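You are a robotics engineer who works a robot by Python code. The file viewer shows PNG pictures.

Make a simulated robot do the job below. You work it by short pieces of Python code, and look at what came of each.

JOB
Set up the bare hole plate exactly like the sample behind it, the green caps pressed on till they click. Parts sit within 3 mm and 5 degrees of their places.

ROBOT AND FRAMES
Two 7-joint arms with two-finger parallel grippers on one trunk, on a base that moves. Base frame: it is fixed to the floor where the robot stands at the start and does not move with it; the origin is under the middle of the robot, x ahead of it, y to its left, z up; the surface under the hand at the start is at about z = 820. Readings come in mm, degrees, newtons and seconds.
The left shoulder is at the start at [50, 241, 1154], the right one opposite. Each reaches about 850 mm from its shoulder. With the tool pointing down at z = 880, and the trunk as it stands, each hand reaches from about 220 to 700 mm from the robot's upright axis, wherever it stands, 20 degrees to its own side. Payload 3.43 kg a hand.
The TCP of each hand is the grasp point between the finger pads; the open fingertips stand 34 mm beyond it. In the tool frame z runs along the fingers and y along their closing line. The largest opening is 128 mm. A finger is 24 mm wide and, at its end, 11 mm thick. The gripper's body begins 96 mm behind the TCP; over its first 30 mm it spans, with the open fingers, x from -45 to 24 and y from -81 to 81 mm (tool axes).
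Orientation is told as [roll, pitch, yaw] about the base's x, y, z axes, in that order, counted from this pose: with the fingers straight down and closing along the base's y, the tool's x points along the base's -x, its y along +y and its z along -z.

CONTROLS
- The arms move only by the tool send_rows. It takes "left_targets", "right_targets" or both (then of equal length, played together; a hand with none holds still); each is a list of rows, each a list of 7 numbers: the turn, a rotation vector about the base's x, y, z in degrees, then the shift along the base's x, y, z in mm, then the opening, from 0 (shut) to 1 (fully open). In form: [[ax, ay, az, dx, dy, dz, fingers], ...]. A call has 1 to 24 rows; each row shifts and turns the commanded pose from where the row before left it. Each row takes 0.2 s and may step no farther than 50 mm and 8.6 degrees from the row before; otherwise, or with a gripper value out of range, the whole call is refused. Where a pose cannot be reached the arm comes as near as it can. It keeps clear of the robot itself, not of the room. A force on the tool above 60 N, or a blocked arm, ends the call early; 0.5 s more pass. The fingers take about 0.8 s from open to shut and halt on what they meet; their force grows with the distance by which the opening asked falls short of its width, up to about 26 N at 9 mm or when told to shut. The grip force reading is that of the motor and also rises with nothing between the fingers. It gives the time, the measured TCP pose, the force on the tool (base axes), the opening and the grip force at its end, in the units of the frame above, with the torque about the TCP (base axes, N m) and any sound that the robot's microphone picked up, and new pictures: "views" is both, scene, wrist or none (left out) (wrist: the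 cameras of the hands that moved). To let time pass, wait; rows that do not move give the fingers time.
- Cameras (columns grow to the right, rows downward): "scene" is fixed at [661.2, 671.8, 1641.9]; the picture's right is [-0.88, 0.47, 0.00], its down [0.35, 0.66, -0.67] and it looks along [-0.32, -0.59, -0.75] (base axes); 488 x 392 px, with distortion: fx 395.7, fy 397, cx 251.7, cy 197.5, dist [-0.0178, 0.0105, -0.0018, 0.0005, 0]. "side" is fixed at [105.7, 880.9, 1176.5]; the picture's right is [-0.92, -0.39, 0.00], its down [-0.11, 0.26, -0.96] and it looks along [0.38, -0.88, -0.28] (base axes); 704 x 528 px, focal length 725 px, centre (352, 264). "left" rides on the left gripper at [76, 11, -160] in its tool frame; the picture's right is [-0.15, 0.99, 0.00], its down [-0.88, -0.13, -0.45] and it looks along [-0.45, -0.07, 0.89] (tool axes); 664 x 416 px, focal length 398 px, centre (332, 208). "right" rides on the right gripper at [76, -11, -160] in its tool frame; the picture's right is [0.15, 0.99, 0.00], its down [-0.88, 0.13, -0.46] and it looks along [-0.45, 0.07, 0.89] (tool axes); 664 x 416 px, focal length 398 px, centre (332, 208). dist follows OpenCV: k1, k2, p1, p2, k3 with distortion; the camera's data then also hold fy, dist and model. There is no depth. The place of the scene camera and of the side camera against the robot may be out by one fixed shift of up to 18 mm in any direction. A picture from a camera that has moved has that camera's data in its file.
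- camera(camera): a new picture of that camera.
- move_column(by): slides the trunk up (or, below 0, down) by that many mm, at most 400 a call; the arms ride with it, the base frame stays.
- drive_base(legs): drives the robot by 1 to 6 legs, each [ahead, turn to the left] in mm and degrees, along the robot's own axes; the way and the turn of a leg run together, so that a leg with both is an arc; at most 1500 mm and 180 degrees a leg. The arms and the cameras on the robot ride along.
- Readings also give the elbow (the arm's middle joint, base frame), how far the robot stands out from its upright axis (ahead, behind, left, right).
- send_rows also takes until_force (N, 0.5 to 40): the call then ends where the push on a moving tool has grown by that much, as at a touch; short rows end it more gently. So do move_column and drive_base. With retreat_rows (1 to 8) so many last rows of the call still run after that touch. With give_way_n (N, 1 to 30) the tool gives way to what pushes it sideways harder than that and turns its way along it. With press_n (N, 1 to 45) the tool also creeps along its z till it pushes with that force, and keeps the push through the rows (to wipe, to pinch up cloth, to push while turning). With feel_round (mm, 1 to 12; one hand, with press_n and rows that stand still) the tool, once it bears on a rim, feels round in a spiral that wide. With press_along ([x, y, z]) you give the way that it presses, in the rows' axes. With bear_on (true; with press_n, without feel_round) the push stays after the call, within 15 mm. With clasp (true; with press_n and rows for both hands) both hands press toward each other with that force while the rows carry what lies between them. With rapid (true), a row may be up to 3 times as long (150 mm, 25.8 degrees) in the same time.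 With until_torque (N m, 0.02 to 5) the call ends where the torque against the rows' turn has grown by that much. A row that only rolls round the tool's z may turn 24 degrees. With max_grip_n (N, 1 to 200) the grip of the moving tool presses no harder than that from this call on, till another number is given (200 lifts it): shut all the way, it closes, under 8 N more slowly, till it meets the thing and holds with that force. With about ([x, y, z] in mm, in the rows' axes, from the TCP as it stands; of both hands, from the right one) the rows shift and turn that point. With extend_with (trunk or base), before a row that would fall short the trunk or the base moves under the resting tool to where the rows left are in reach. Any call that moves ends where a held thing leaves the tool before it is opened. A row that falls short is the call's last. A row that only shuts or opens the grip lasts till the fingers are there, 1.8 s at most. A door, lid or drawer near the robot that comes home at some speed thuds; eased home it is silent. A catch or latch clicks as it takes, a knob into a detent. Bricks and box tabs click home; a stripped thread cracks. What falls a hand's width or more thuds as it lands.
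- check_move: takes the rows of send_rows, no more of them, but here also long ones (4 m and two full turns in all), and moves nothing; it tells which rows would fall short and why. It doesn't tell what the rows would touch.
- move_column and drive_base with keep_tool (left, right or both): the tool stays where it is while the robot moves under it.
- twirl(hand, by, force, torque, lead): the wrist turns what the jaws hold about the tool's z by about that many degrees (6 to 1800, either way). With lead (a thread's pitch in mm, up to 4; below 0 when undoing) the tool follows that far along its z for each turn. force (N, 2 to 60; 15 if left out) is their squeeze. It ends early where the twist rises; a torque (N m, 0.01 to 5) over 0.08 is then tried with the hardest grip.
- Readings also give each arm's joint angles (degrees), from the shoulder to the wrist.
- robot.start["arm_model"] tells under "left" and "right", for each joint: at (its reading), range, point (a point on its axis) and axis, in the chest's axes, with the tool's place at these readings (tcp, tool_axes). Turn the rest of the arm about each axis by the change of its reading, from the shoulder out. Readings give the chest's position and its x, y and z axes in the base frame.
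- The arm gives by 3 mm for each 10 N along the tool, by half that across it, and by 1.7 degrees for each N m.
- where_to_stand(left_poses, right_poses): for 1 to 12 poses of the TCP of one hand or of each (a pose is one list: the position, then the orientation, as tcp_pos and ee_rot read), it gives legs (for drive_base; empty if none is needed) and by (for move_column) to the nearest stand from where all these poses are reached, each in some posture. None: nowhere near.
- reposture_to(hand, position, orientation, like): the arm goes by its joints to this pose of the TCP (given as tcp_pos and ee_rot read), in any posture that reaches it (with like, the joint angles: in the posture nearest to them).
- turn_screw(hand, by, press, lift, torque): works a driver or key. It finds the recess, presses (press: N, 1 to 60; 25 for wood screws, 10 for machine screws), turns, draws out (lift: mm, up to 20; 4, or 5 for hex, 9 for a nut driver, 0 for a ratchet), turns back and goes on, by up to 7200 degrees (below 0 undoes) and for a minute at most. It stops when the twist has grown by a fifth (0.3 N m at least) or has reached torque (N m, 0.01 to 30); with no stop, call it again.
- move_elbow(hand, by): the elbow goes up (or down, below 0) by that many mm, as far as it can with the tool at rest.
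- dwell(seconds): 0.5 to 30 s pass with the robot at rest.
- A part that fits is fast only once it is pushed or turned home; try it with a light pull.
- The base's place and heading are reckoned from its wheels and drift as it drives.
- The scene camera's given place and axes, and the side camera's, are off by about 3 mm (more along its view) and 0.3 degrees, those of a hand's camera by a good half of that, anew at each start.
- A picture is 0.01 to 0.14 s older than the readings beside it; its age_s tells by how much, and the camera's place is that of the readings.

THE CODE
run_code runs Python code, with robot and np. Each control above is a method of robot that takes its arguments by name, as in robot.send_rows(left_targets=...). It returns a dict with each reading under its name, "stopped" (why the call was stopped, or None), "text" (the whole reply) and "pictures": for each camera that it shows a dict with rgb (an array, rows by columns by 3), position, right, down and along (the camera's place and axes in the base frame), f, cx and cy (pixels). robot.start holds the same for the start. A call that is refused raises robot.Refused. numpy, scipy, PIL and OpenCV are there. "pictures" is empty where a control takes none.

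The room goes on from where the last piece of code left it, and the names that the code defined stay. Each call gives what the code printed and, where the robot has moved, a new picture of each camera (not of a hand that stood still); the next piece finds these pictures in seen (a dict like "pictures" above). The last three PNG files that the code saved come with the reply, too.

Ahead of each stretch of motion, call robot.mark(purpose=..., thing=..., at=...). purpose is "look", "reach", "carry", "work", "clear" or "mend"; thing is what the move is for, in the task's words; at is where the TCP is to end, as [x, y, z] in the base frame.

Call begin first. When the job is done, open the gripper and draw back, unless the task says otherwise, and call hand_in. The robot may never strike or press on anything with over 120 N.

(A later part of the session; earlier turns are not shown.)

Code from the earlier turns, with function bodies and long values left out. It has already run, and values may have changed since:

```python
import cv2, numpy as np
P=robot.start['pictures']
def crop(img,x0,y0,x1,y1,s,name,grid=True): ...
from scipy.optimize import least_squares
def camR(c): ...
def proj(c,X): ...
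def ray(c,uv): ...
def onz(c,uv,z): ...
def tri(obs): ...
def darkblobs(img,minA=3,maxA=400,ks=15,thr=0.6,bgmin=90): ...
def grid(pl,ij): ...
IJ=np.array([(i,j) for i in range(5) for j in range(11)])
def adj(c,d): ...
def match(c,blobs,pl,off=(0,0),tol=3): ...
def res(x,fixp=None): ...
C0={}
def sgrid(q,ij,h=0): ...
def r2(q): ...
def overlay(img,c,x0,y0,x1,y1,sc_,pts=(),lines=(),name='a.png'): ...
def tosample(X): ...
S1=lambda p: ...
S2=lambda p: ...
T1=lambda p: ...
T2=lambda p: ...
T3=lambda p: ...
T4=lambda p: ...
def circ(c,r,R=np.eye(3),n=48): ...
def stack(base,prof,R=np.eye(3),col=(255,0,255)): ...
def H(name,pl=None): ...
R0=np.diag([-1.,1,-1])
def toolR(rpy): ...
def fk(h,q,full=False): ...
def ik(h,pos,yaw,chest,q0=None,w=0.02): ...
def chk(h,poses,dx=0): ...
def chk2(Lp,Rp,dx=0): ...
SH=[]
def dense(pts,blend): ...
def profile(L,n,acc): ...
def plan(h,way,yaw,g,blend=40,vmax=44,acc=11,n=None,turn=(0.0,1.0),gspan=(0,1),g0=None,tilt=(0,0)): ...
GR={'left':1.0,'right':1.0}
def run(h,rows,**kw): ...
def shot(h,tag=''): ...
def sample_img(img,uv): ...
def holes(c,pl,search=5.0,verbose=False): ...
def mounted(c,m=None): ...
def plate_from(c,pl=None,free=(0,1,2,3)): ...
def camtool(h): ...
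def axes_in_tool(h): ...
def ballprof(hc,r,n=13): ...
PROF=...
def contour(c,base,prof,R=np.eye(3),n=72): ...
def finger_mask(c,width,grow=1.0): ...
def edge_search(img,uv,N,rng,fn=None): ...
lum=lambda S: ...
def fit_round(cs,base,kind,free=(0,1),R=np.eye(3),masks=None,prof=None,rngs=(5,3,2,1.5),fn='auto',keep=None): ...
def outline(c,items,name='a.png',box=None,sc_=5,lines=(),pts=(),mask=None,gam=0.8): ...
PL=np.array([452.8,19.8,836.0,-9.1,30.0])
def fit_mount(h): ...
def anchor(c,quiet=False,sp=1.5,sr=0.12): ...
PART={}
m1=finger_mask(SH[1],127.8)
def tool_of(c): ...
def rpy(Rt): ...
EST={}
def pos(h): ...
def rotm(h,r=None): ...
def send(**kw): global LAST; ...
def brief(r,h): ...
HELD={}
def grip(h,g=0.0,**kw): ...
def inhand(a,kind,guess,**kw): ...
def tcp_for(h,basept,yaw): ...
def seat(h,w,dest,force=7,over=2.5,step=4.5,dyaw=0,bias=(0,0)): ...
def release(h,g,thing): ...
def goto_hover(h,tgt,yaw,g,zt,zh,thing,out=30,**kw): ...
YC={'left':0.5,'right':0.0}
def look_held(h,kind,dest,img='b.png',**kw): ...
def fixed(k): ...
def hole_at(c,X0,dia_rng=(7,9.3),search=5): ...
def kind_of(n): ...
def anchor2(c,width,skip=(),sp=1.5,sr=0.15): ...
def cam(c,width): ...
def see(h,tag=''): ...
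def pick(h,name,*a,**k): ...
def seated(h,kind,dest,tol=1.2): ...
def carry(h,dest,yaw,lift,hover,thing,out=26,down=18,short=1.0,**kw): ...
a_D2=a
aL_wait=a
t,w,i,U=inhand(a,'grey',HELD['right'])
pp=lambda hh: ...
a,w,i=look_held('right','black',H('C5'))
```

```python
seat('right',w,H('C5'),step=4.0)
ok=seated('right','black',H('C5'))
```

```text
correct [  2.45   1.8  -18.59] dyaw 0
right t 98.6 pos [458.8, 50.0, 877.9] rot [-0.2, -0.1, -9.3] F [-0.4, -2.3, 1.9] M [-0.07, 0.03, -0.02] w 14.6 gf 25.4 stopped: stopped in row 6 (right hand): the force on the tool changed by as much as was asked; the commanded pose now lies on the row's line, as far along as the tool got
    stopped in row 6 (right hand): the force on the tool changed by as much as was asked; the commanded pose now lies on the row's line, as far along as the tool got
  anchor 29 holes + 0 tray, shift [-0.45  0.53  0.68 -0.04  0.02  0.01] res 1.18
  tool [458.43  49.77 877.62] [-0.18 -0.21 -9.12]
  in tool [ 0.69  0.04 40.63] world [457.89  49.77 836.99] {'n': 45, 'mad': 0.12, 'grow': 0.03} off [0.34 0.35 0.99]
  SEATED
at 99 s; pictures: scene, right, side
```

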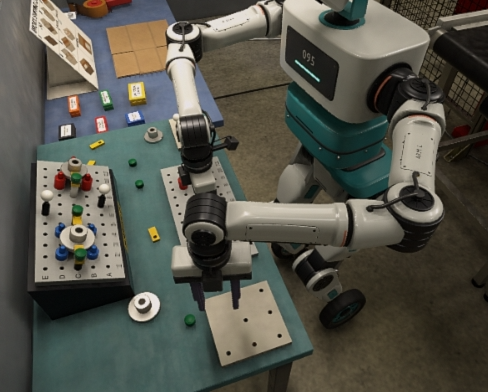

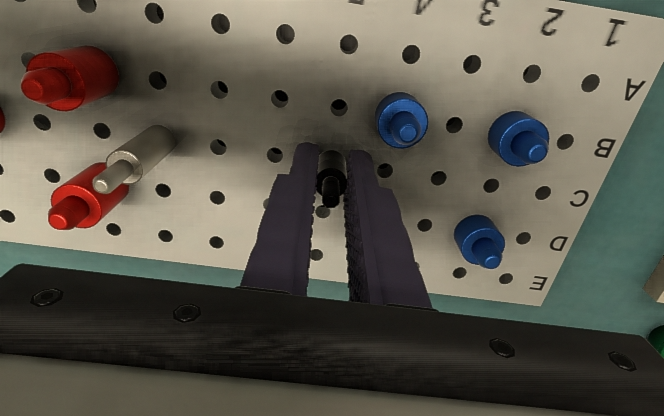

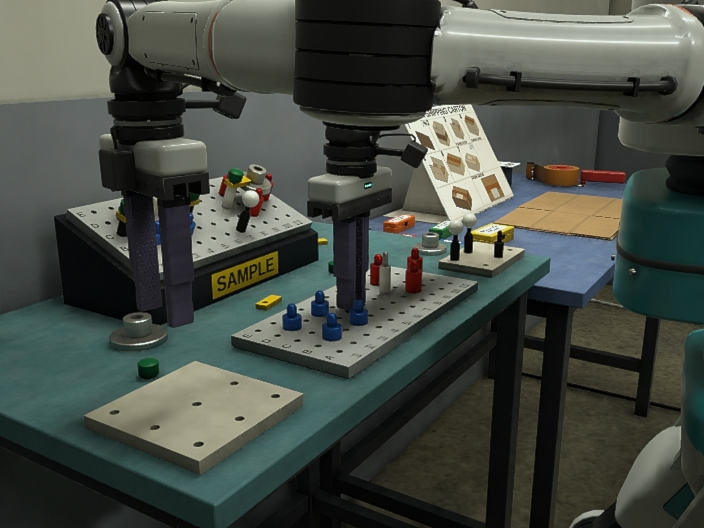

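```python
release('right',0.25,'black post')
goto_hover('right',[*PART['black2'][:2],875],-9.1,0.27,954,930,'black post',out=48)
pick('right','black2','black',-9.1,7)
s=fixed('side')
for n,k in [('C8','grey'),('D2','blue'),('B2','blue'),('D9','red'),('B9','red')]:
    b,i=fit_round(s,H(n),k,free=(0,2),rngs=(2,1.5)); print(n,b-H(n),i)
outline(s,[(H('C5'),'black'),(H('C8'),'grey')],'c.png',sc_=9)
chk2([],[(336,-296,955,-9),(391,150,955,-9),(391,168,900,-9),(391,168,876,-9)],0)
```

```text
right t 99.2 pos [457.8, 50.6, 877.3] rot [-0.2, -0.1, -9.2] F [-0.2, 0.3, -0.6] M [0.01, 0.01, 0.0] w 31.8 gf 0.0 stopped: None
right t 102.5 pos [334.3, -294.3, 930.4] rot [-0.1, 0.0, -9.2] F [0.0, -0.3, 0.4] M [-0.02, 0.0, 0.0] w 33.6 gf 0.1 stopped: None
  anchor 9 holes + 3 tray, shift [ 0.31  0.77  0.31  0.01 -0.01  0.04] res 0.33
  tool [ 336.25 -294.77  928.99] [-0.07  0.01 -9.02]
  part [ 336.35 -295.76  834.1 ] {'n': 98, 'mad': 0.14, 'grow': -0.03}
right t 103.8 pos [335.1, -297.4, 874.2] rot [-0.1, 0.0, -9.2] F [-0.5, 0.3, 1.0] M [-0.01, -0.01, 0.01] w 33.6 gf 0.0 stopped: None
  anchor 2 holes + 4 tray, shift [ 0.78 -0.23  0.27  0.01 -0.02 -0.04] res 0.94
  tool [ 336.19 -296.58  874.45] [-0.1   0.08 -9.06]
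  in tool before [-0.09  0.92 40.35] {'n': 120, 'mad': 0.23, 'grow': -0.02}
right t 104.6 pos [334.9, -297.3, 874.4] rot [-0.1, 0.0, -9.2] F [0.0, 0.7, 0.6] M [0.01, -0.01, 0.0] w 14.6 gf 25.9 stopped: None
C8 [0.35 0.   0.61] {'n': 91, 'mad': 0.11, 'grow': 0.24}
D2 [0.15 0.   0.22] {'n': 76, 'mad': 0.12, 'grow': -0.26}
B2 [ 0.36  0.   -0.08] {'n': 79, 'mad': 0.1, 'grow': -0.24}
D9 [-0.7   0.    0.34] {'n': 54, 'mad': 0.08, 'grow': -0.23}
B9 [0.16 0.   0.41] {'n': 65, 'mad': 0.07, 'grow': -0.27}
every row is in reach
at 105 s; pictures: scene, right, side, a.png, c.png
```

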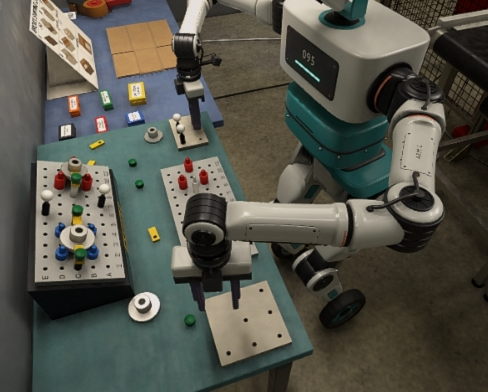

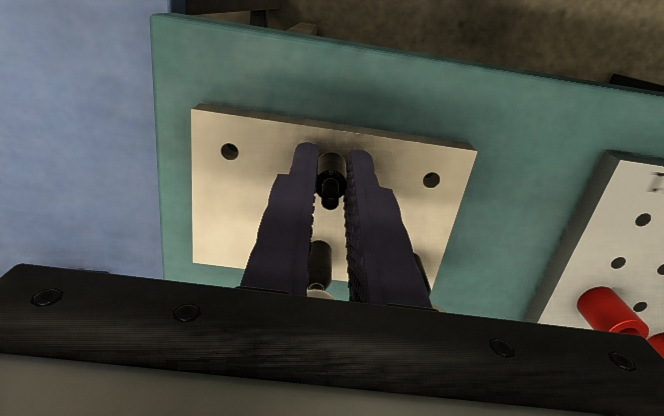

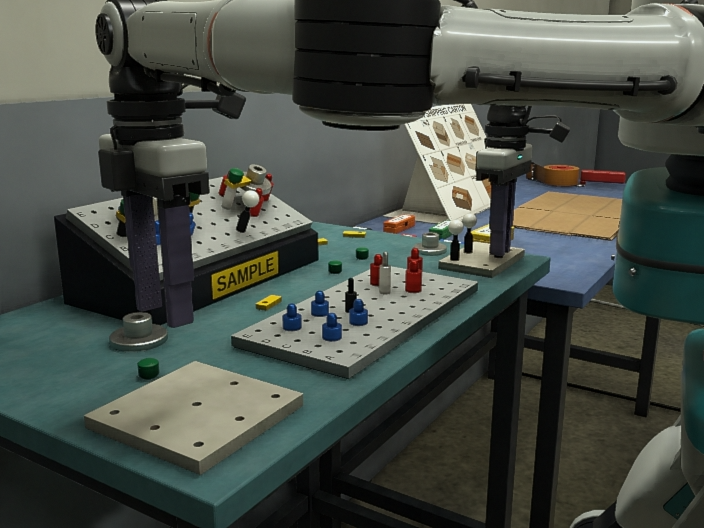

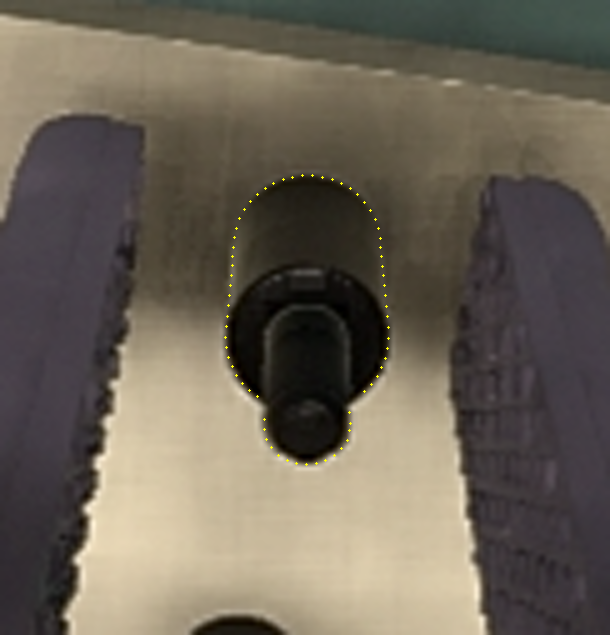

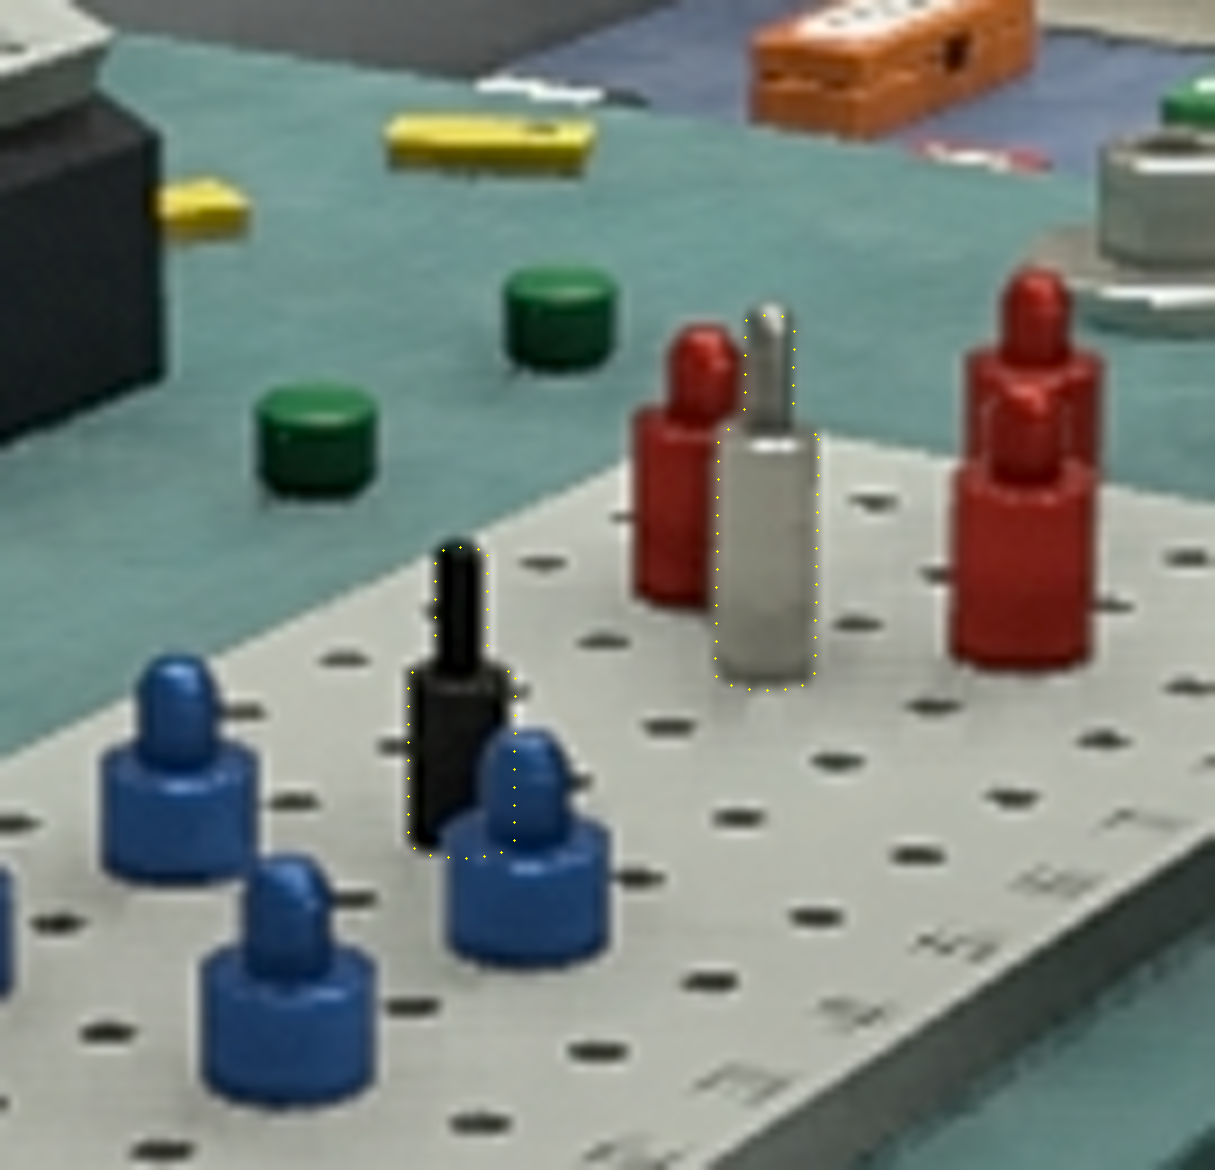

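```python
e=tcp_for('right',H('C1'),-9.1); robot.mark(purpose='carry',thing='black post',at=list(np.round(e,1)))
p=pos('right')
run('right',plan('right',[[p[0],p[1],935],[e[0]-85-3,e[1]-4,935]],-9.1,0,blend=[(34,70)]))
r=robot.drive_base(legs=[[85,0]]); LAST=r; print(r['text'])
EST.clear()
c=shot('right','after drive'); 
pl,hs,e_=plate_from(c); print(pl,len(hs),e_)
outline(mounted(c),[],'a.png',box=(0,0,664,310),sc_=2,pts=list(grid(PL,IJ)));
```

```text
right t 108.2 pos [385.7, 163.0, 935.9] rot [0.1, 0.0, -9.1] F [-0.4, 0.1, -0.3] M [0.0, 0.03, 0.0] w 14.6 gf 26.3 stopped: None
time_s: 109.5
left_tcp_pos: [625.5, 325.9, 945.9]
left_ee_rot: [0.5, 0.4, 65.0]
left_contact_force: [-0.3, 0.3, 0.4]
left_moment: [0.01, -0.01, 0.01]
left_gripper_width: 53.7
left_grip_force: 0.0
left_joint angles: [92.4, 47.2, -89.0, 76.4, -88.8, 93.6, -85.6]
left_elbow: [356.0, 455.8, 1164.9]
right_tcp_pos: [469.3, 163.2, 936.7]
right_ee_rot: [0.1, 0.0, -9.2]
right_contact_force: [-0.3, 0.3, -0.3]
right_moment: [0.0, -0.02, 0.01]
right_gripper_width: 14.6
right_grip_force: 26.0
right_joint angles: [94.3, -16.3, -91.8, 68.8, -85.1, 88.6, -85.9]
right_elbow: [420.8, -135.9, 1175.7]
trunk travel left (down, up): [-326.0, 75.0]
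robot x, y, heading: [79.3, 6.4, -0.2]
stands out: [615.0, 280.0, 516.0, 304.0]
chest position: [81.6, 0.1, 1155.7]
chest axes: [[1.0, -0.0014, -0.0004], [0.0014, 1.0, -0.0001], [0.0004, 0.0001, 1.0]]
[453.13  20.12 834.63  -9.19  30.  ] 25 0.10689470688654176
at 110 s; pictures: scene, right, left, side, a.png
```

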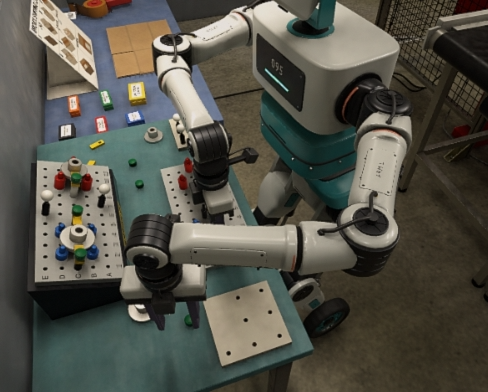

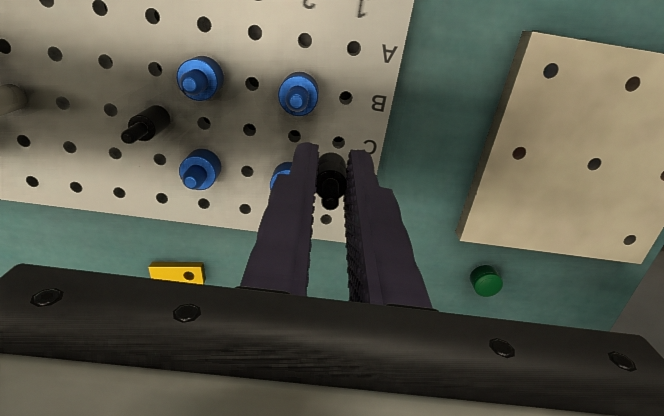

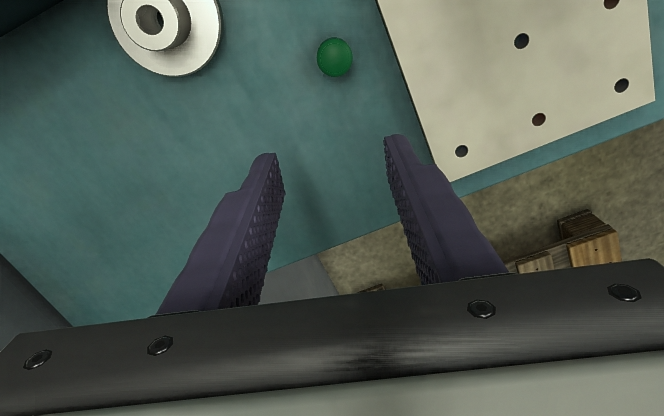

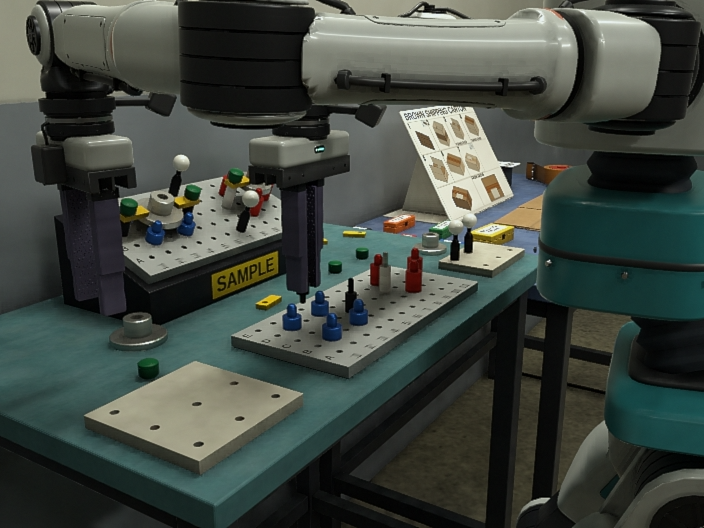

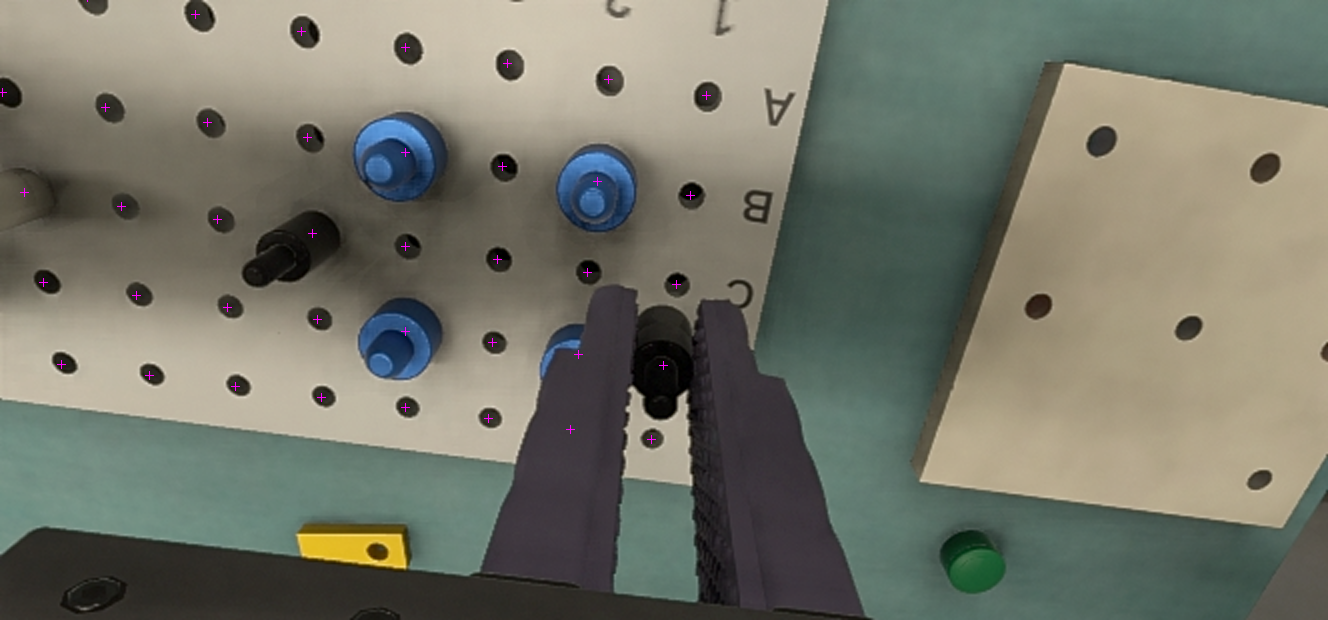

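```python
a,w,i=look_held('right','black',H('C1'),img=None)
d=H('C1')-w; u=d[:2]/np.linalg.norm(d[:2]); tgt=pos('right')+d+[-0.7*u[0],-0.7*u[1],17]
rows=plan('right',[[tgt[0],tgt[1],tgt[2]+18],tgt],-9.1,0,blend=[(20,10)],acc=7)
print(robot.check_move(right_targets=rows+[[0,0,0,1,1,-20,0]])['text'])
run('right',rows)
a,w,i=look_held('right','black',H('C1'))
outline(fixed('side'),[(w,pp(25))],'c.png',sc_=9,pts=[H('C1')]);
```

```text
anchor 27 holes + 0 tray, shift [-0.79 -0.45  1.29  0.01 -0.05  0.09] res 1.39
  tool [470.1  162.54 935.48] [ 0.21 -0.11 -9.09]
  in tool [-0.33 -0.03 40.35] world [470.52 162.59 895.14] {'n': 48, 'mad': 0.13, 'grow': -0.12} off [-6.   -5.32 59.14]
right hand would fall short: row 6 (row 6: the arm would meet the robot's body; short by 20.0 mm and 0.0 degrees; no clear posture reaches the last pose from here; it does with the tool turned by [12.0, 9.0, 0.0] degrees about the base axes; with extend_with the robot looks for a place from which the rows are in reach)
right t 111.0 pos [475.6, 167.5, 894.0] rot [0.1, 0.0, -9.2] F [-1.0, -0.6, -0.9] M [-0.02, 0.0, 0.02] w 14.6 gf 26.1 stopped: None
  anchor 17 holes + 0 tray, shift [ 0.26 -1.09  0.32 -0.06 -0.    0.01] res 1.43
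  tool [476.12 167.96 894.2 ] [ 0.17 -0.11 -9.11]
  in tool [-0.39 -0.02 40.35] world [476.6  167.99 853.86] {'n': 44, 'mad': 0.26, 'grow': -0.21} off [ 0.08  0.08 17.86]
at 111 s; pictures: scene, right, side, b.png, c.png
```

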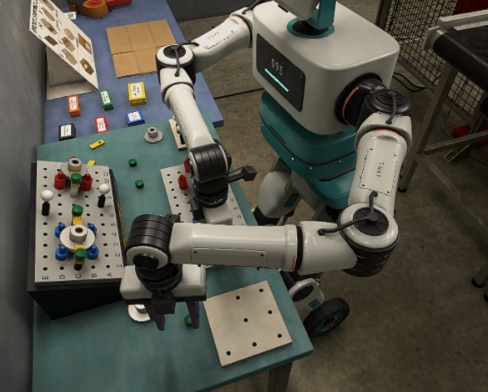

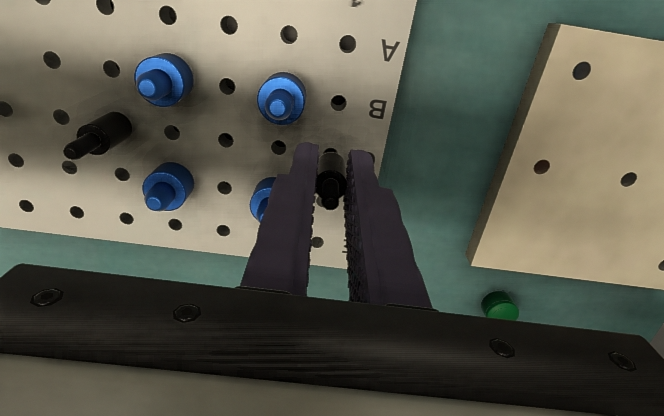

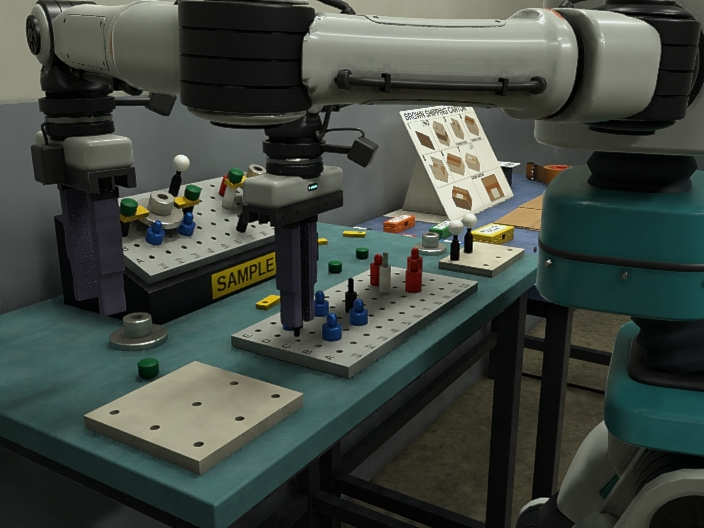

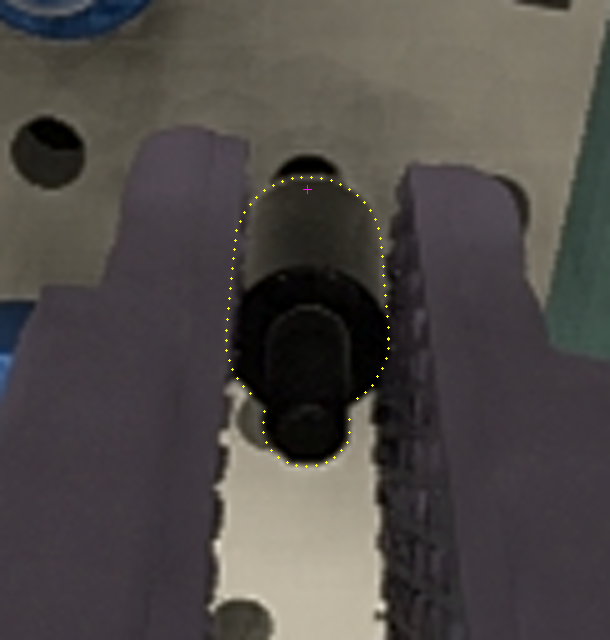

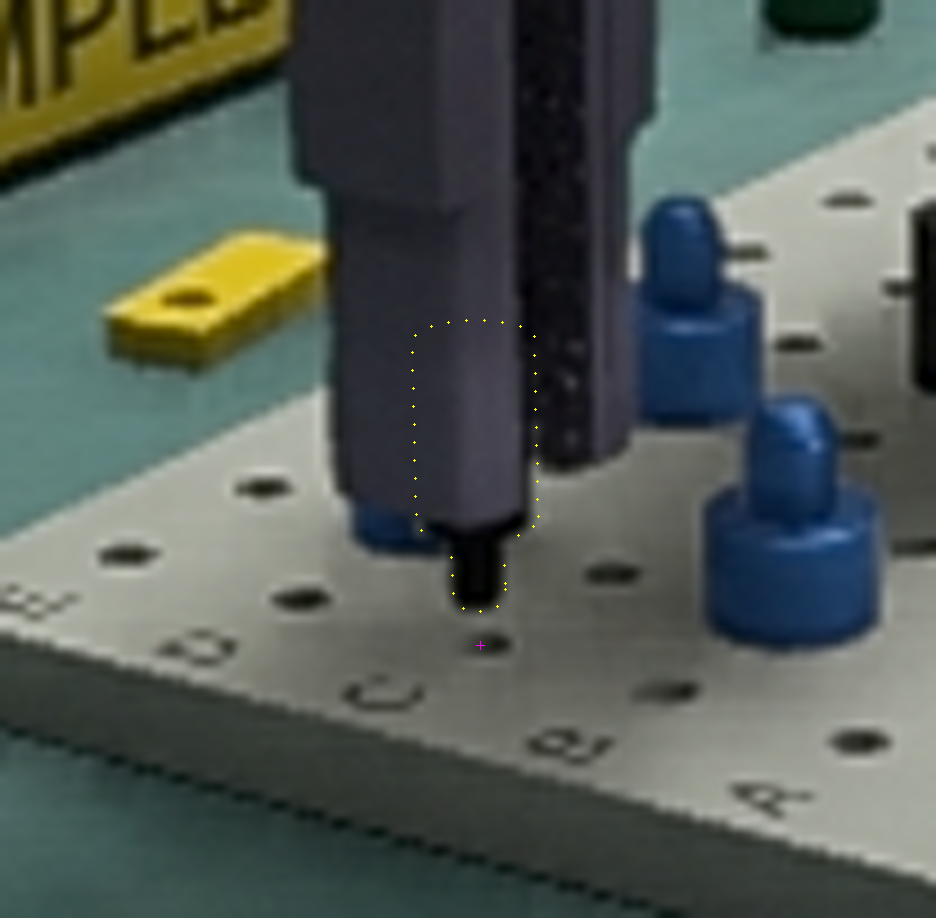

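```python
print(LAST['right_joint angles'],LAST['chest position'])
print(robot.check_move(right_targets=[[0,0,0,0,0,-4.1,0]]*5)['text'])
```

```text
[90.2, -17.8, -95.3, 65.8, -87.6, 85.1, -87.4] [81.7, -0.0, 1155.8]
right hand would fall short: row 5 (row 5: the arm would meet the robot's body; short by 4.0 mm and 0.0 degrees; the last pose is in reach with the trunk moved by -50.0 mm; with extend_with the robot looks for a place from which the rows are in reach)
at 111 s; pictures: scene, side
```

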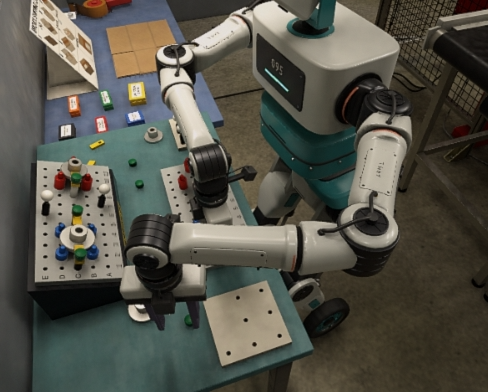

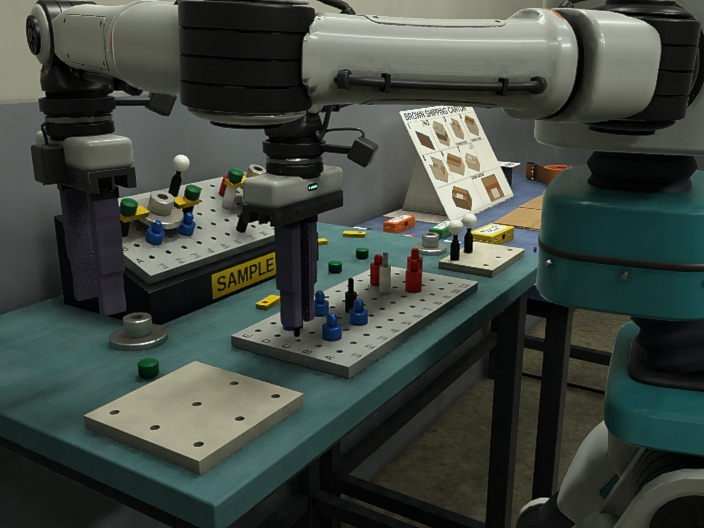

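```python
r=run('right',[[0,0,0,-0.1,-0.1,-4,0],[0,0,0,0,0,-4,0],[0,0,0,0,0,-4,0]],until_force=7)
assert not r['stopped']
r=robot.move_column(by=-8,until_force=7); LAST=r; EST.clear(); brief(r,'right'); print(r['chest position'])
ok=seated('right','black',H('C1'))
```

```text
right t 112.2 pos [474.0, 167.0, 881.8] rot [0.2, 0.0, -9.2] F [0.8, -0.2, -1.2] M [0.04, 0.02, 0.03] w 14.6 gf 26.3 stopped: None
right t 113.4 pos [475.3, 168.2, 876.4] rot [0.2, -0.1, -9.2] F [-0.4, -0.3, 6.2] M [-0.09, 0.08, 0.0] w 14.6 gf 25.3 stopped: None
[82.1, 0.3, 1148.4]
  anchor 14 holes + 0 tray, shift [ 0.94 -1.07  0.29  0.    0.02  0.05] res 1.05
  tool [475.56 167.42 876.74] [ 0.2  -0.16 -9.12]
  in tool [-0.31  0.02 40.35] world [476.   167.51 836.4 ] {'n': 49, 'mad': 0.17, 'grow': -0.19} off [-0.52 -0.41  0.4 ]
  SEATED
at 113 s; pictures: scene, right, left, side
```

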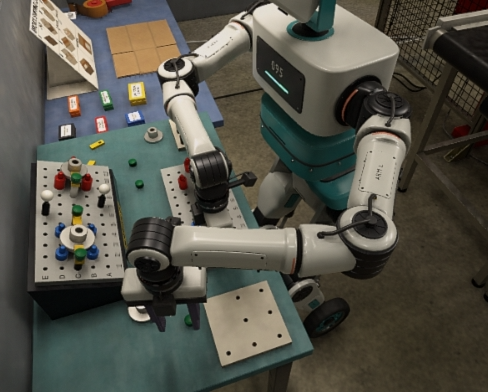

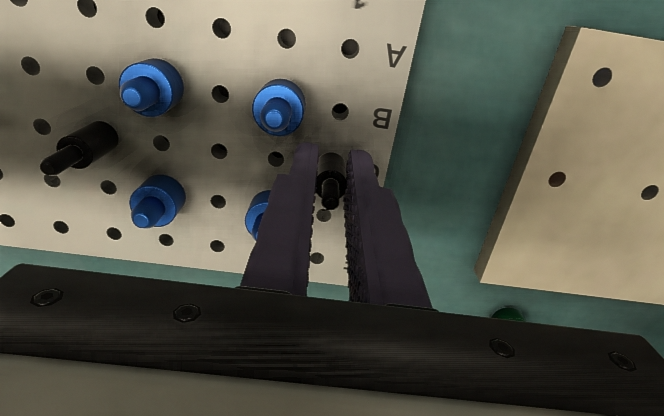

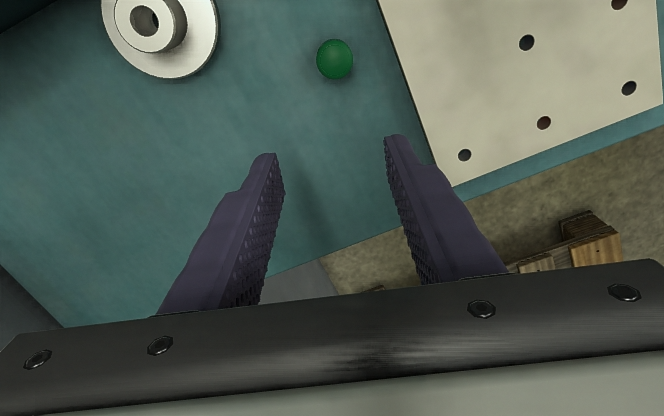

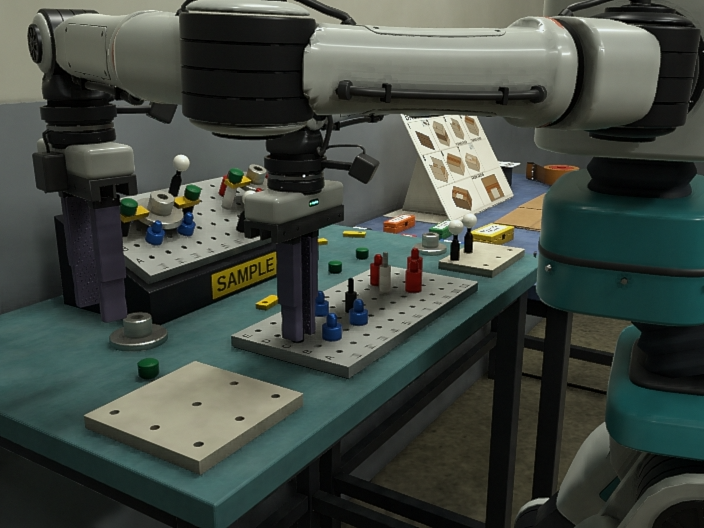

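```python
aL=see('left','wait2')
S0={**C0['side'],'rgb':P['side']['rgb']}; SC0={**C0['scene'],'rgb':P['scene']['rgb']}
A0=cam(SH[0],127.8);A1=cam(SH[1],127.8);A2=cam(SH[2],43)
b,i=fit_round([aL,aL_wait,S0,SC0],[676.1,212.3,822],'bigfl',free=(0,1,2),masks=[aL['mask'],aL_wait['mask'],None,None],rngs=(3,2,1.5)); print('big',b,i); PART['bigfl']=b
outline(aL_wait,[(b,'bigfl')],'a.png',sc_=5,lines=stack(b,[(31,34),(31,14),(8,70)]))
b,i=fit_round([A1,S0,SC0],[467.4,-333,822],'smallfl',free=(0,1,2),masks=[m1,None,None],rngs=(3,2,1.5)); print('small',b,i); PART['smallfl']=b
b,i=fit_round([aL,aL_wait,A2,S0],[599.5,289.5,822],'cap',free=(0,1,2),rngs=(3,2,1.5)); print('cap1',b,i); PART['cap1']=b
outline(S0,[(b,'cap')],'b.png',sc_=14,box=(130,350,170,390))
for n,p in (('cap2',(570.9,-148.6)),('cap3',(562,-241.8))):
    b,i=fit_round([A1,S0,SC0],[*p,822],'cap',free=(0,1,2),rngs=(3,2,1.5)); print(n,b,i); PART[n]=b
outline(a_D2,[],'c.png',box=(135,240,235,300),sc_=12)
```

```text
anchor 0 holes + 4 tray, shift [ 0.44  0.47  1.11  0.04  0.   -0.01] res 0.17
  tool [626.54 327.04 939.26] [ 0.42  0.05 64.96]
  anchor 45 holes + 0 tray, shift [ 0.22 -0.66 -0.37 -0.   -0.04 -0.03] res 0.35
  anchor 50 holes + 0 tray, shift [-0.05  0.15 -0.12  0.   -0.02  0.01] res 0.46
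  anchor 13 holes + 0 tray, shift [-0.34  0.5   0.22 -0.01  0.02  0.02] res 0.16
big [675.58 212.44 820.89] {'n': 640, 'mad': 0.3, 'grow': -0.47}
small [ 467.38 -332.44  823.73] {'n': 198, 'mad': 0.18, 'grow': -1.11}
cap1 [599.53 290.06 822.27] {'n': 398, 'mad': 0.25, 'grow': 0.41}
cap2 [ 571.56 -148.79  821.96] {'n': 138, 'mad': 0.13, 'grow': 0.02}
cap3 [ 562.95 -242.8   821.88] {'n': 136, 'mad': 0.19, 'grow': 0.03}
at 113 s; pictures: a.png, b.png, c.png
```

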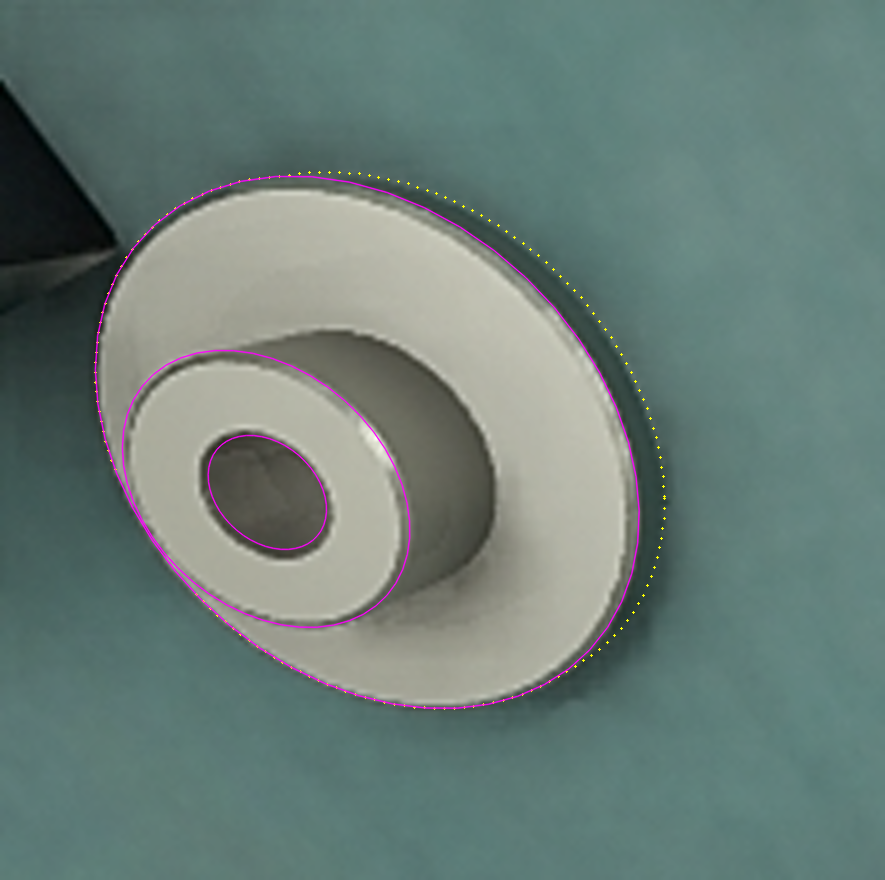

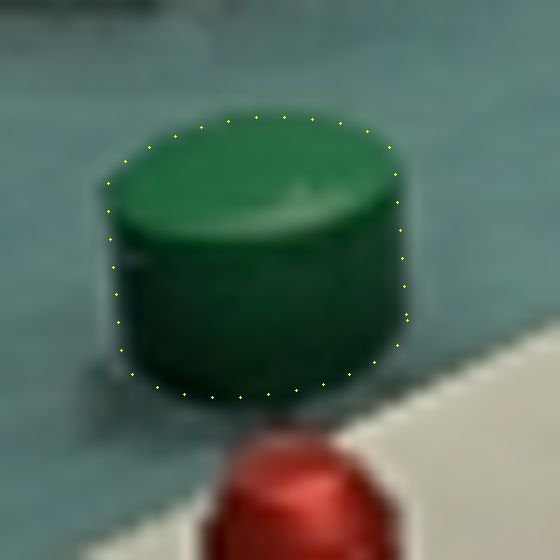

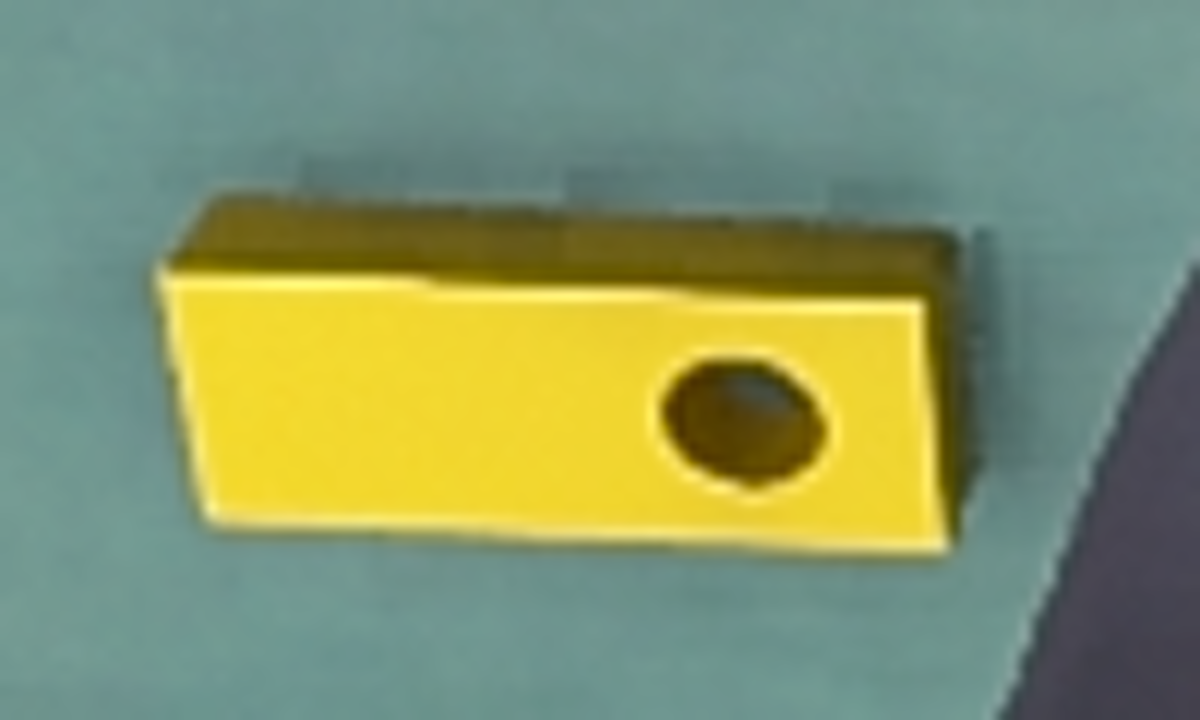

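```python
def fit_circles(cs,cen,circs,free=(0,1),R=np.eye(3),masks=None,rngs=(5,3,2,1.5),keep=None):
    """circs: (height, diameter, +1 if brighter inside / -1 if darker inside / 0 any); fits centre and each diameter"""
    cs=cs if isinstance(cs,list) else [cs]; cen=np.array(cen,float); free=list(free); dia=np.array([k[1] for k in circs],float)
    for rng in rngs:
        D=[]
        for n,c in enumerate(cs):
            Hh,W=c['rgb'].shape[:2]
            for k,(hh,_,sg) in enumerate(circs):
                m=int(max(24,dia[k]*4)); Uv=circ([0,0,0],1,R,m)[:-1]; up=R@[0,0,hh]
                uv=proj(c,cen+up+Uv*dia[k]/2); T=np.roll(uv,-1,0)-np.roll(uv,1,0); N=np.c_[T[:,1],-T[:,0]]; N/=np.linalg.norm(N,axis=1)[:,None]
                N*=np.sign(((uv-uv.mean(0))*N).sum(1))[:,None]
                ok=(uv[:,0]>3)&(uv[:,0]<W-3)&(uv[:,1]>3)&(uv[:,1]<Hh-3)
                if masks is not None and masks[n] is not None:
                    q=np.clip(uv.astype(int),0,[W-1,Hh-1]); ok&=~masks[n][q[:,1],q[:,0]]
                if not ok.any(): continue
                off,good,b=edge_search(c['rgb'],uv[ok],N[ok],rng,None if sg==0 else (lambda S,sg=sg:sg*lum(S)))
                D.append((c,k,up,Uv[ok][good],N[ok][good],(uv[ok]+off[:,None]*N[ok])[good]))
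        nf=len(free)
        def f(x):
            b=cen.copy(); b[free]=x[:nf]
            return np.concatenate([((proj(c,b+up+Uv*x[nf+k]/2)-q)*N).sum(1) for c,k,up,Uv,N,q in D if len(q)]+[(x[nf:]-[k[1] for k in circs])*1.0])
        s=least_squares(f,np.r_[cen[free],dia],loss='cauchy',f_scale=0.4); cen[free]=s.x[:nf]; dia=s.x[nf:]
    return cen,dict(n=len(s.fun),mad=round(float(np.median(abs(s.fun))),2),dia=np.round(dia,2).tolist())
for cir in ([(0,15.5,-1)],[(0,31,1)]):
    print(fit_circles([aL_wait,aL,SC0],[676,212.4,852.5],cir,free=(0,1,2),rngs=(3,2,1.5)))
print(fit_circles([aL_wait,aL,SC0],[676,212.4,829.5],[(0,67,1)],free=(0,1,2),rngs=(3,2,1.5)))
print(fit_circles([A1,SC0],[467.4,-332.6,852.5],[(0,14,-1)],free=(0,1,2),rngs=(3,2,1.5)))
release('right',0.25,'black post')
goto_hover('right',[467.4,-332.6,872],-9.1,0.38,952,915,'small flange',out=48)
a=see('right','hover smallfl')
b,i=fit_circles(a,[467.4,-332.6,822],[(30.5,14,-1),(30.5,27.5,1),(8,57.5,1)],masks=[a['mask']]); print(b,i)
outline(a,[(b,'smallfl')],'a.png',sc_=6,lines=stack(b,[(30.5,i['dia'][0]),(30.5,i['dia'][1]),(8,i['dia'][2])]));
```

```text
(array([675.66, 212.69, 852.4 ]), {'n': 187, 'mad': 0.1, 'dia': [15.7]})
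(array([675.66, 212.69, 852.19]), {'n': 285, 'mad': 0.16, 'dia': [31.86]})
(array([675.86, 212.66, 830.01]), {'n': 671, 'mad': 0.1, 'dia': [67.74]})
(array([ 467.74, -332.98,  851.89]), {'n': 119, 'mad': 0.22, 'dia': [14.95]})
right t 114.6 pos [475.4, 168.2, 876.5] rot [0.1, 0.0, -9.2] F [0.7, -0.2, 0.2] M [-0.01, -0.01, 0.03] w 31.7 gf 0.1 stopped: None
right t 118.4 pos [465.7, -331.4, 911.9] rot [-0.4, 0.2, -9.2] F [-0.5, -0.1, 0.1] M [-0.02, 0.0, 0.0] w 48.8 gf 0.1 stopped: None
  anchor 1 holes + 1 tray, shift [ 1.96 -0.28 -0.44 -0.02 -0.05  0.02] res 0.09
  tool [ 467.74 -331.33  910.38] [-0.28  0.1  -8.99]
[ 467.66 -332.92  822.  ] {'n': 316, 'mad': 0.13, 'dia': [15.67, 27.49, 57.74]}
at 118 s; pictures: scene, right, side, a.png
```

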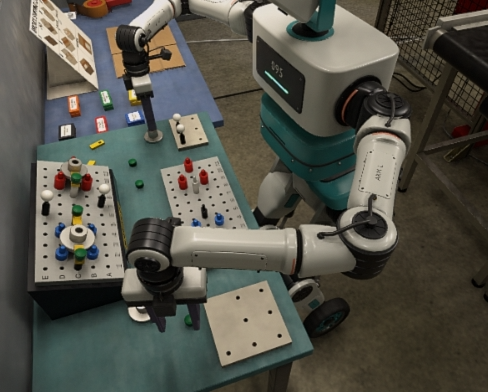

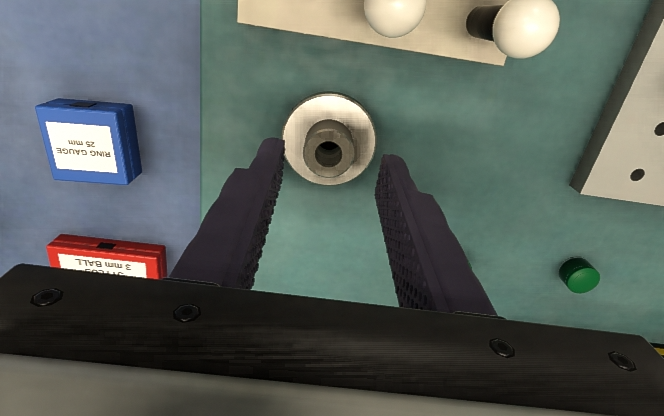

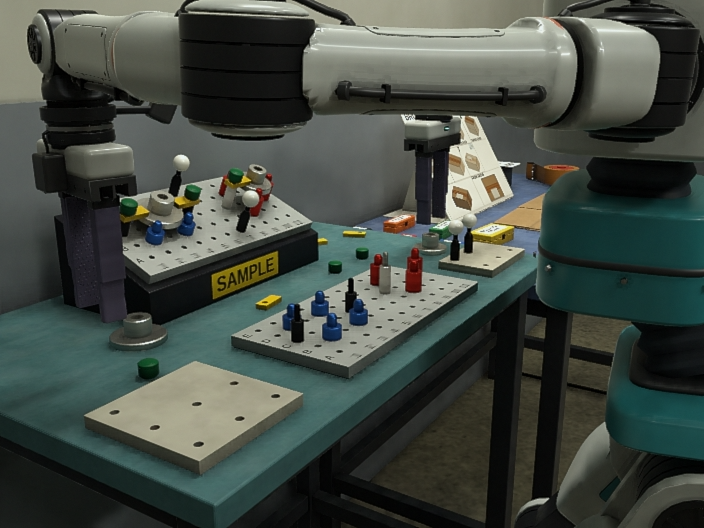

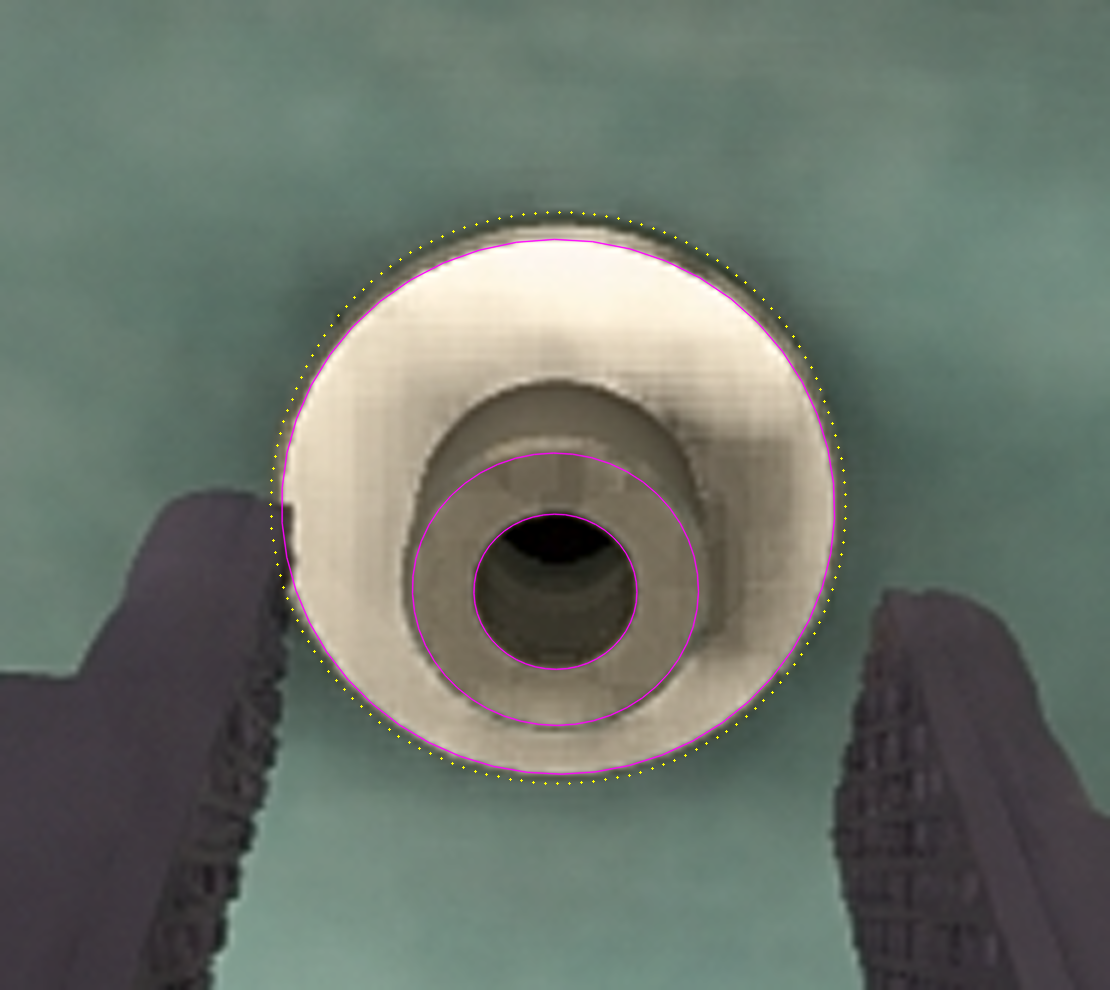

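```python
FC={'smallfl':[(30.2,15.7,-1),(8,57.7,1)],'bigfl':[(30.2,15.7,-1),(8,67.7,1)]}
def toolcam(a):
    T,Rt=a['T'],a['Rtrue']; c=dict(a); U=Rt@R0
    c['position']=(a['position']-T)@U; c['right'],c['down'],c['along']=camR(a)@U; return c,T,U
def flines(b,kind,U=np.eye(3)): return stack(b,[(h,d) for h,d,_ in FC[kind]],U)
def pick_fl(h,a,kind,yaw,tip):
    b,i=fit_circles(a,[*PART[kind][:2],822],FC[kind],masks=[a['mask']]); print('  part',b,i)
    tgt=b-toolR([0,0,yaw])@[0,YC[h],34+tip]
    r=run(h,plan(h,[tgt],yaw,GR[h],acc=8)); assert not r['stopped']
    a=see(h,'down '+kind); b,i=fit_circles(a,b,FC[kind],masks=[a['mask']]); t=(b-a['T'])@a['Rtrue']; print('  in tool before',t,i)
    outline(a,[(b,kind)],'a.png',sc_=4,lines=flines(b,kind))
    assert abs(t[0])<3.5 and abs(t[1]-YC[h])<3
    t[1]=YC[h]; HELD[h]=t; grip(h)
def look_fl(h,kind,dest,img='b.png'):
    a=see(h,'held'); c,T,U=toolcam(a)
    b,i=fit_circles(c,R0@HELD[h],FC[kind],masks=[a['mask']],rngs=(3,2,1.5)); HELD[h]=R0@b; w=T+U@b
    b2,i2=fit_circles(c,R0@HELD[h],FC[kind][:1],masks=[a['mask']],rngs=(2,1.5))
    print('  in tool',HELD[h],'bore alone',R0@b2,'world',w,i,'off',w-dest)
    if img: outline(a,[(w,kind,U)],img,sc_=5,pts=[dest],lines=flines(w,kind,U))
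    return a,w,i
DS=H('C9.75')+[0,0,30]; DB=H('C3')+[0,0,16]
pick_fl('right',a,'smallfl',-9.1,15.5)
run('right',carry('right',DS,-9.1,84,21,'small flange',out=20))
a,w,i=look_fl('right','smallfl',DS)
outline(fixed('side'),[(w,'smallfl')],'c.png',sc_=9,pts=[DS]);
```

```text
part [ 467.71 -332.92  822.  ] {'n': 270, 'mad': 0.08, 'dia': [15.69, 57.74]}
right t 119.8 pos [465.4, -335.6, 872.8] rot [0.1, 0.1, -9.0] F [0.3, -0.3, -0.9] M [0.0, 0.01, -0.03] w 48.8 gf 0.1 stopped: None
  no anchor
  tool [ 466.16 -333.6   872.99] [ 0.04  0.02 -9.14]
  in tool before [ 0.41  1.69 50.99] {'n': 223, 'mad': 0.09, 'dia': [15.8, 57.77]}
right t 121.0 pos [465.6, -335.1, 872.8] rot [0.0, 0.1, -9.0] F [-1.0, -0.3, -0.1] M [-0.09, -0.02, 0.05] w 28.9 gf 26.3 stopped: None
right t 123.6 pos [434.3, -92.3, 938.2] rot [0.1, 0.1, -9.0] F [0.0, 1.0, -2.2] M [-0.03, 0.02, 0.0] w 28.9 gf 26.2 stopped: None
  anchor 25 holes + 0 tray, shift [ 0.93 -0.62 -0.37  0.06  0.09  0.02] res 0.72
  tool [436.59 -92.94 938.67] [ 0.07  0.06 -9.1 ]
  in tool [ 0.66  0.13 50.99] bore alone [ 0.67  0.15 50.99] world [435.92 -92.64 887.68] {'n': 122, 'mad': 0.11, 'dia': [15.77, 57.44]} off [ 0.92 -1.36 21.68]
at 124 s; pictures: scene, right, side, a.png, b.png, c.png
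```

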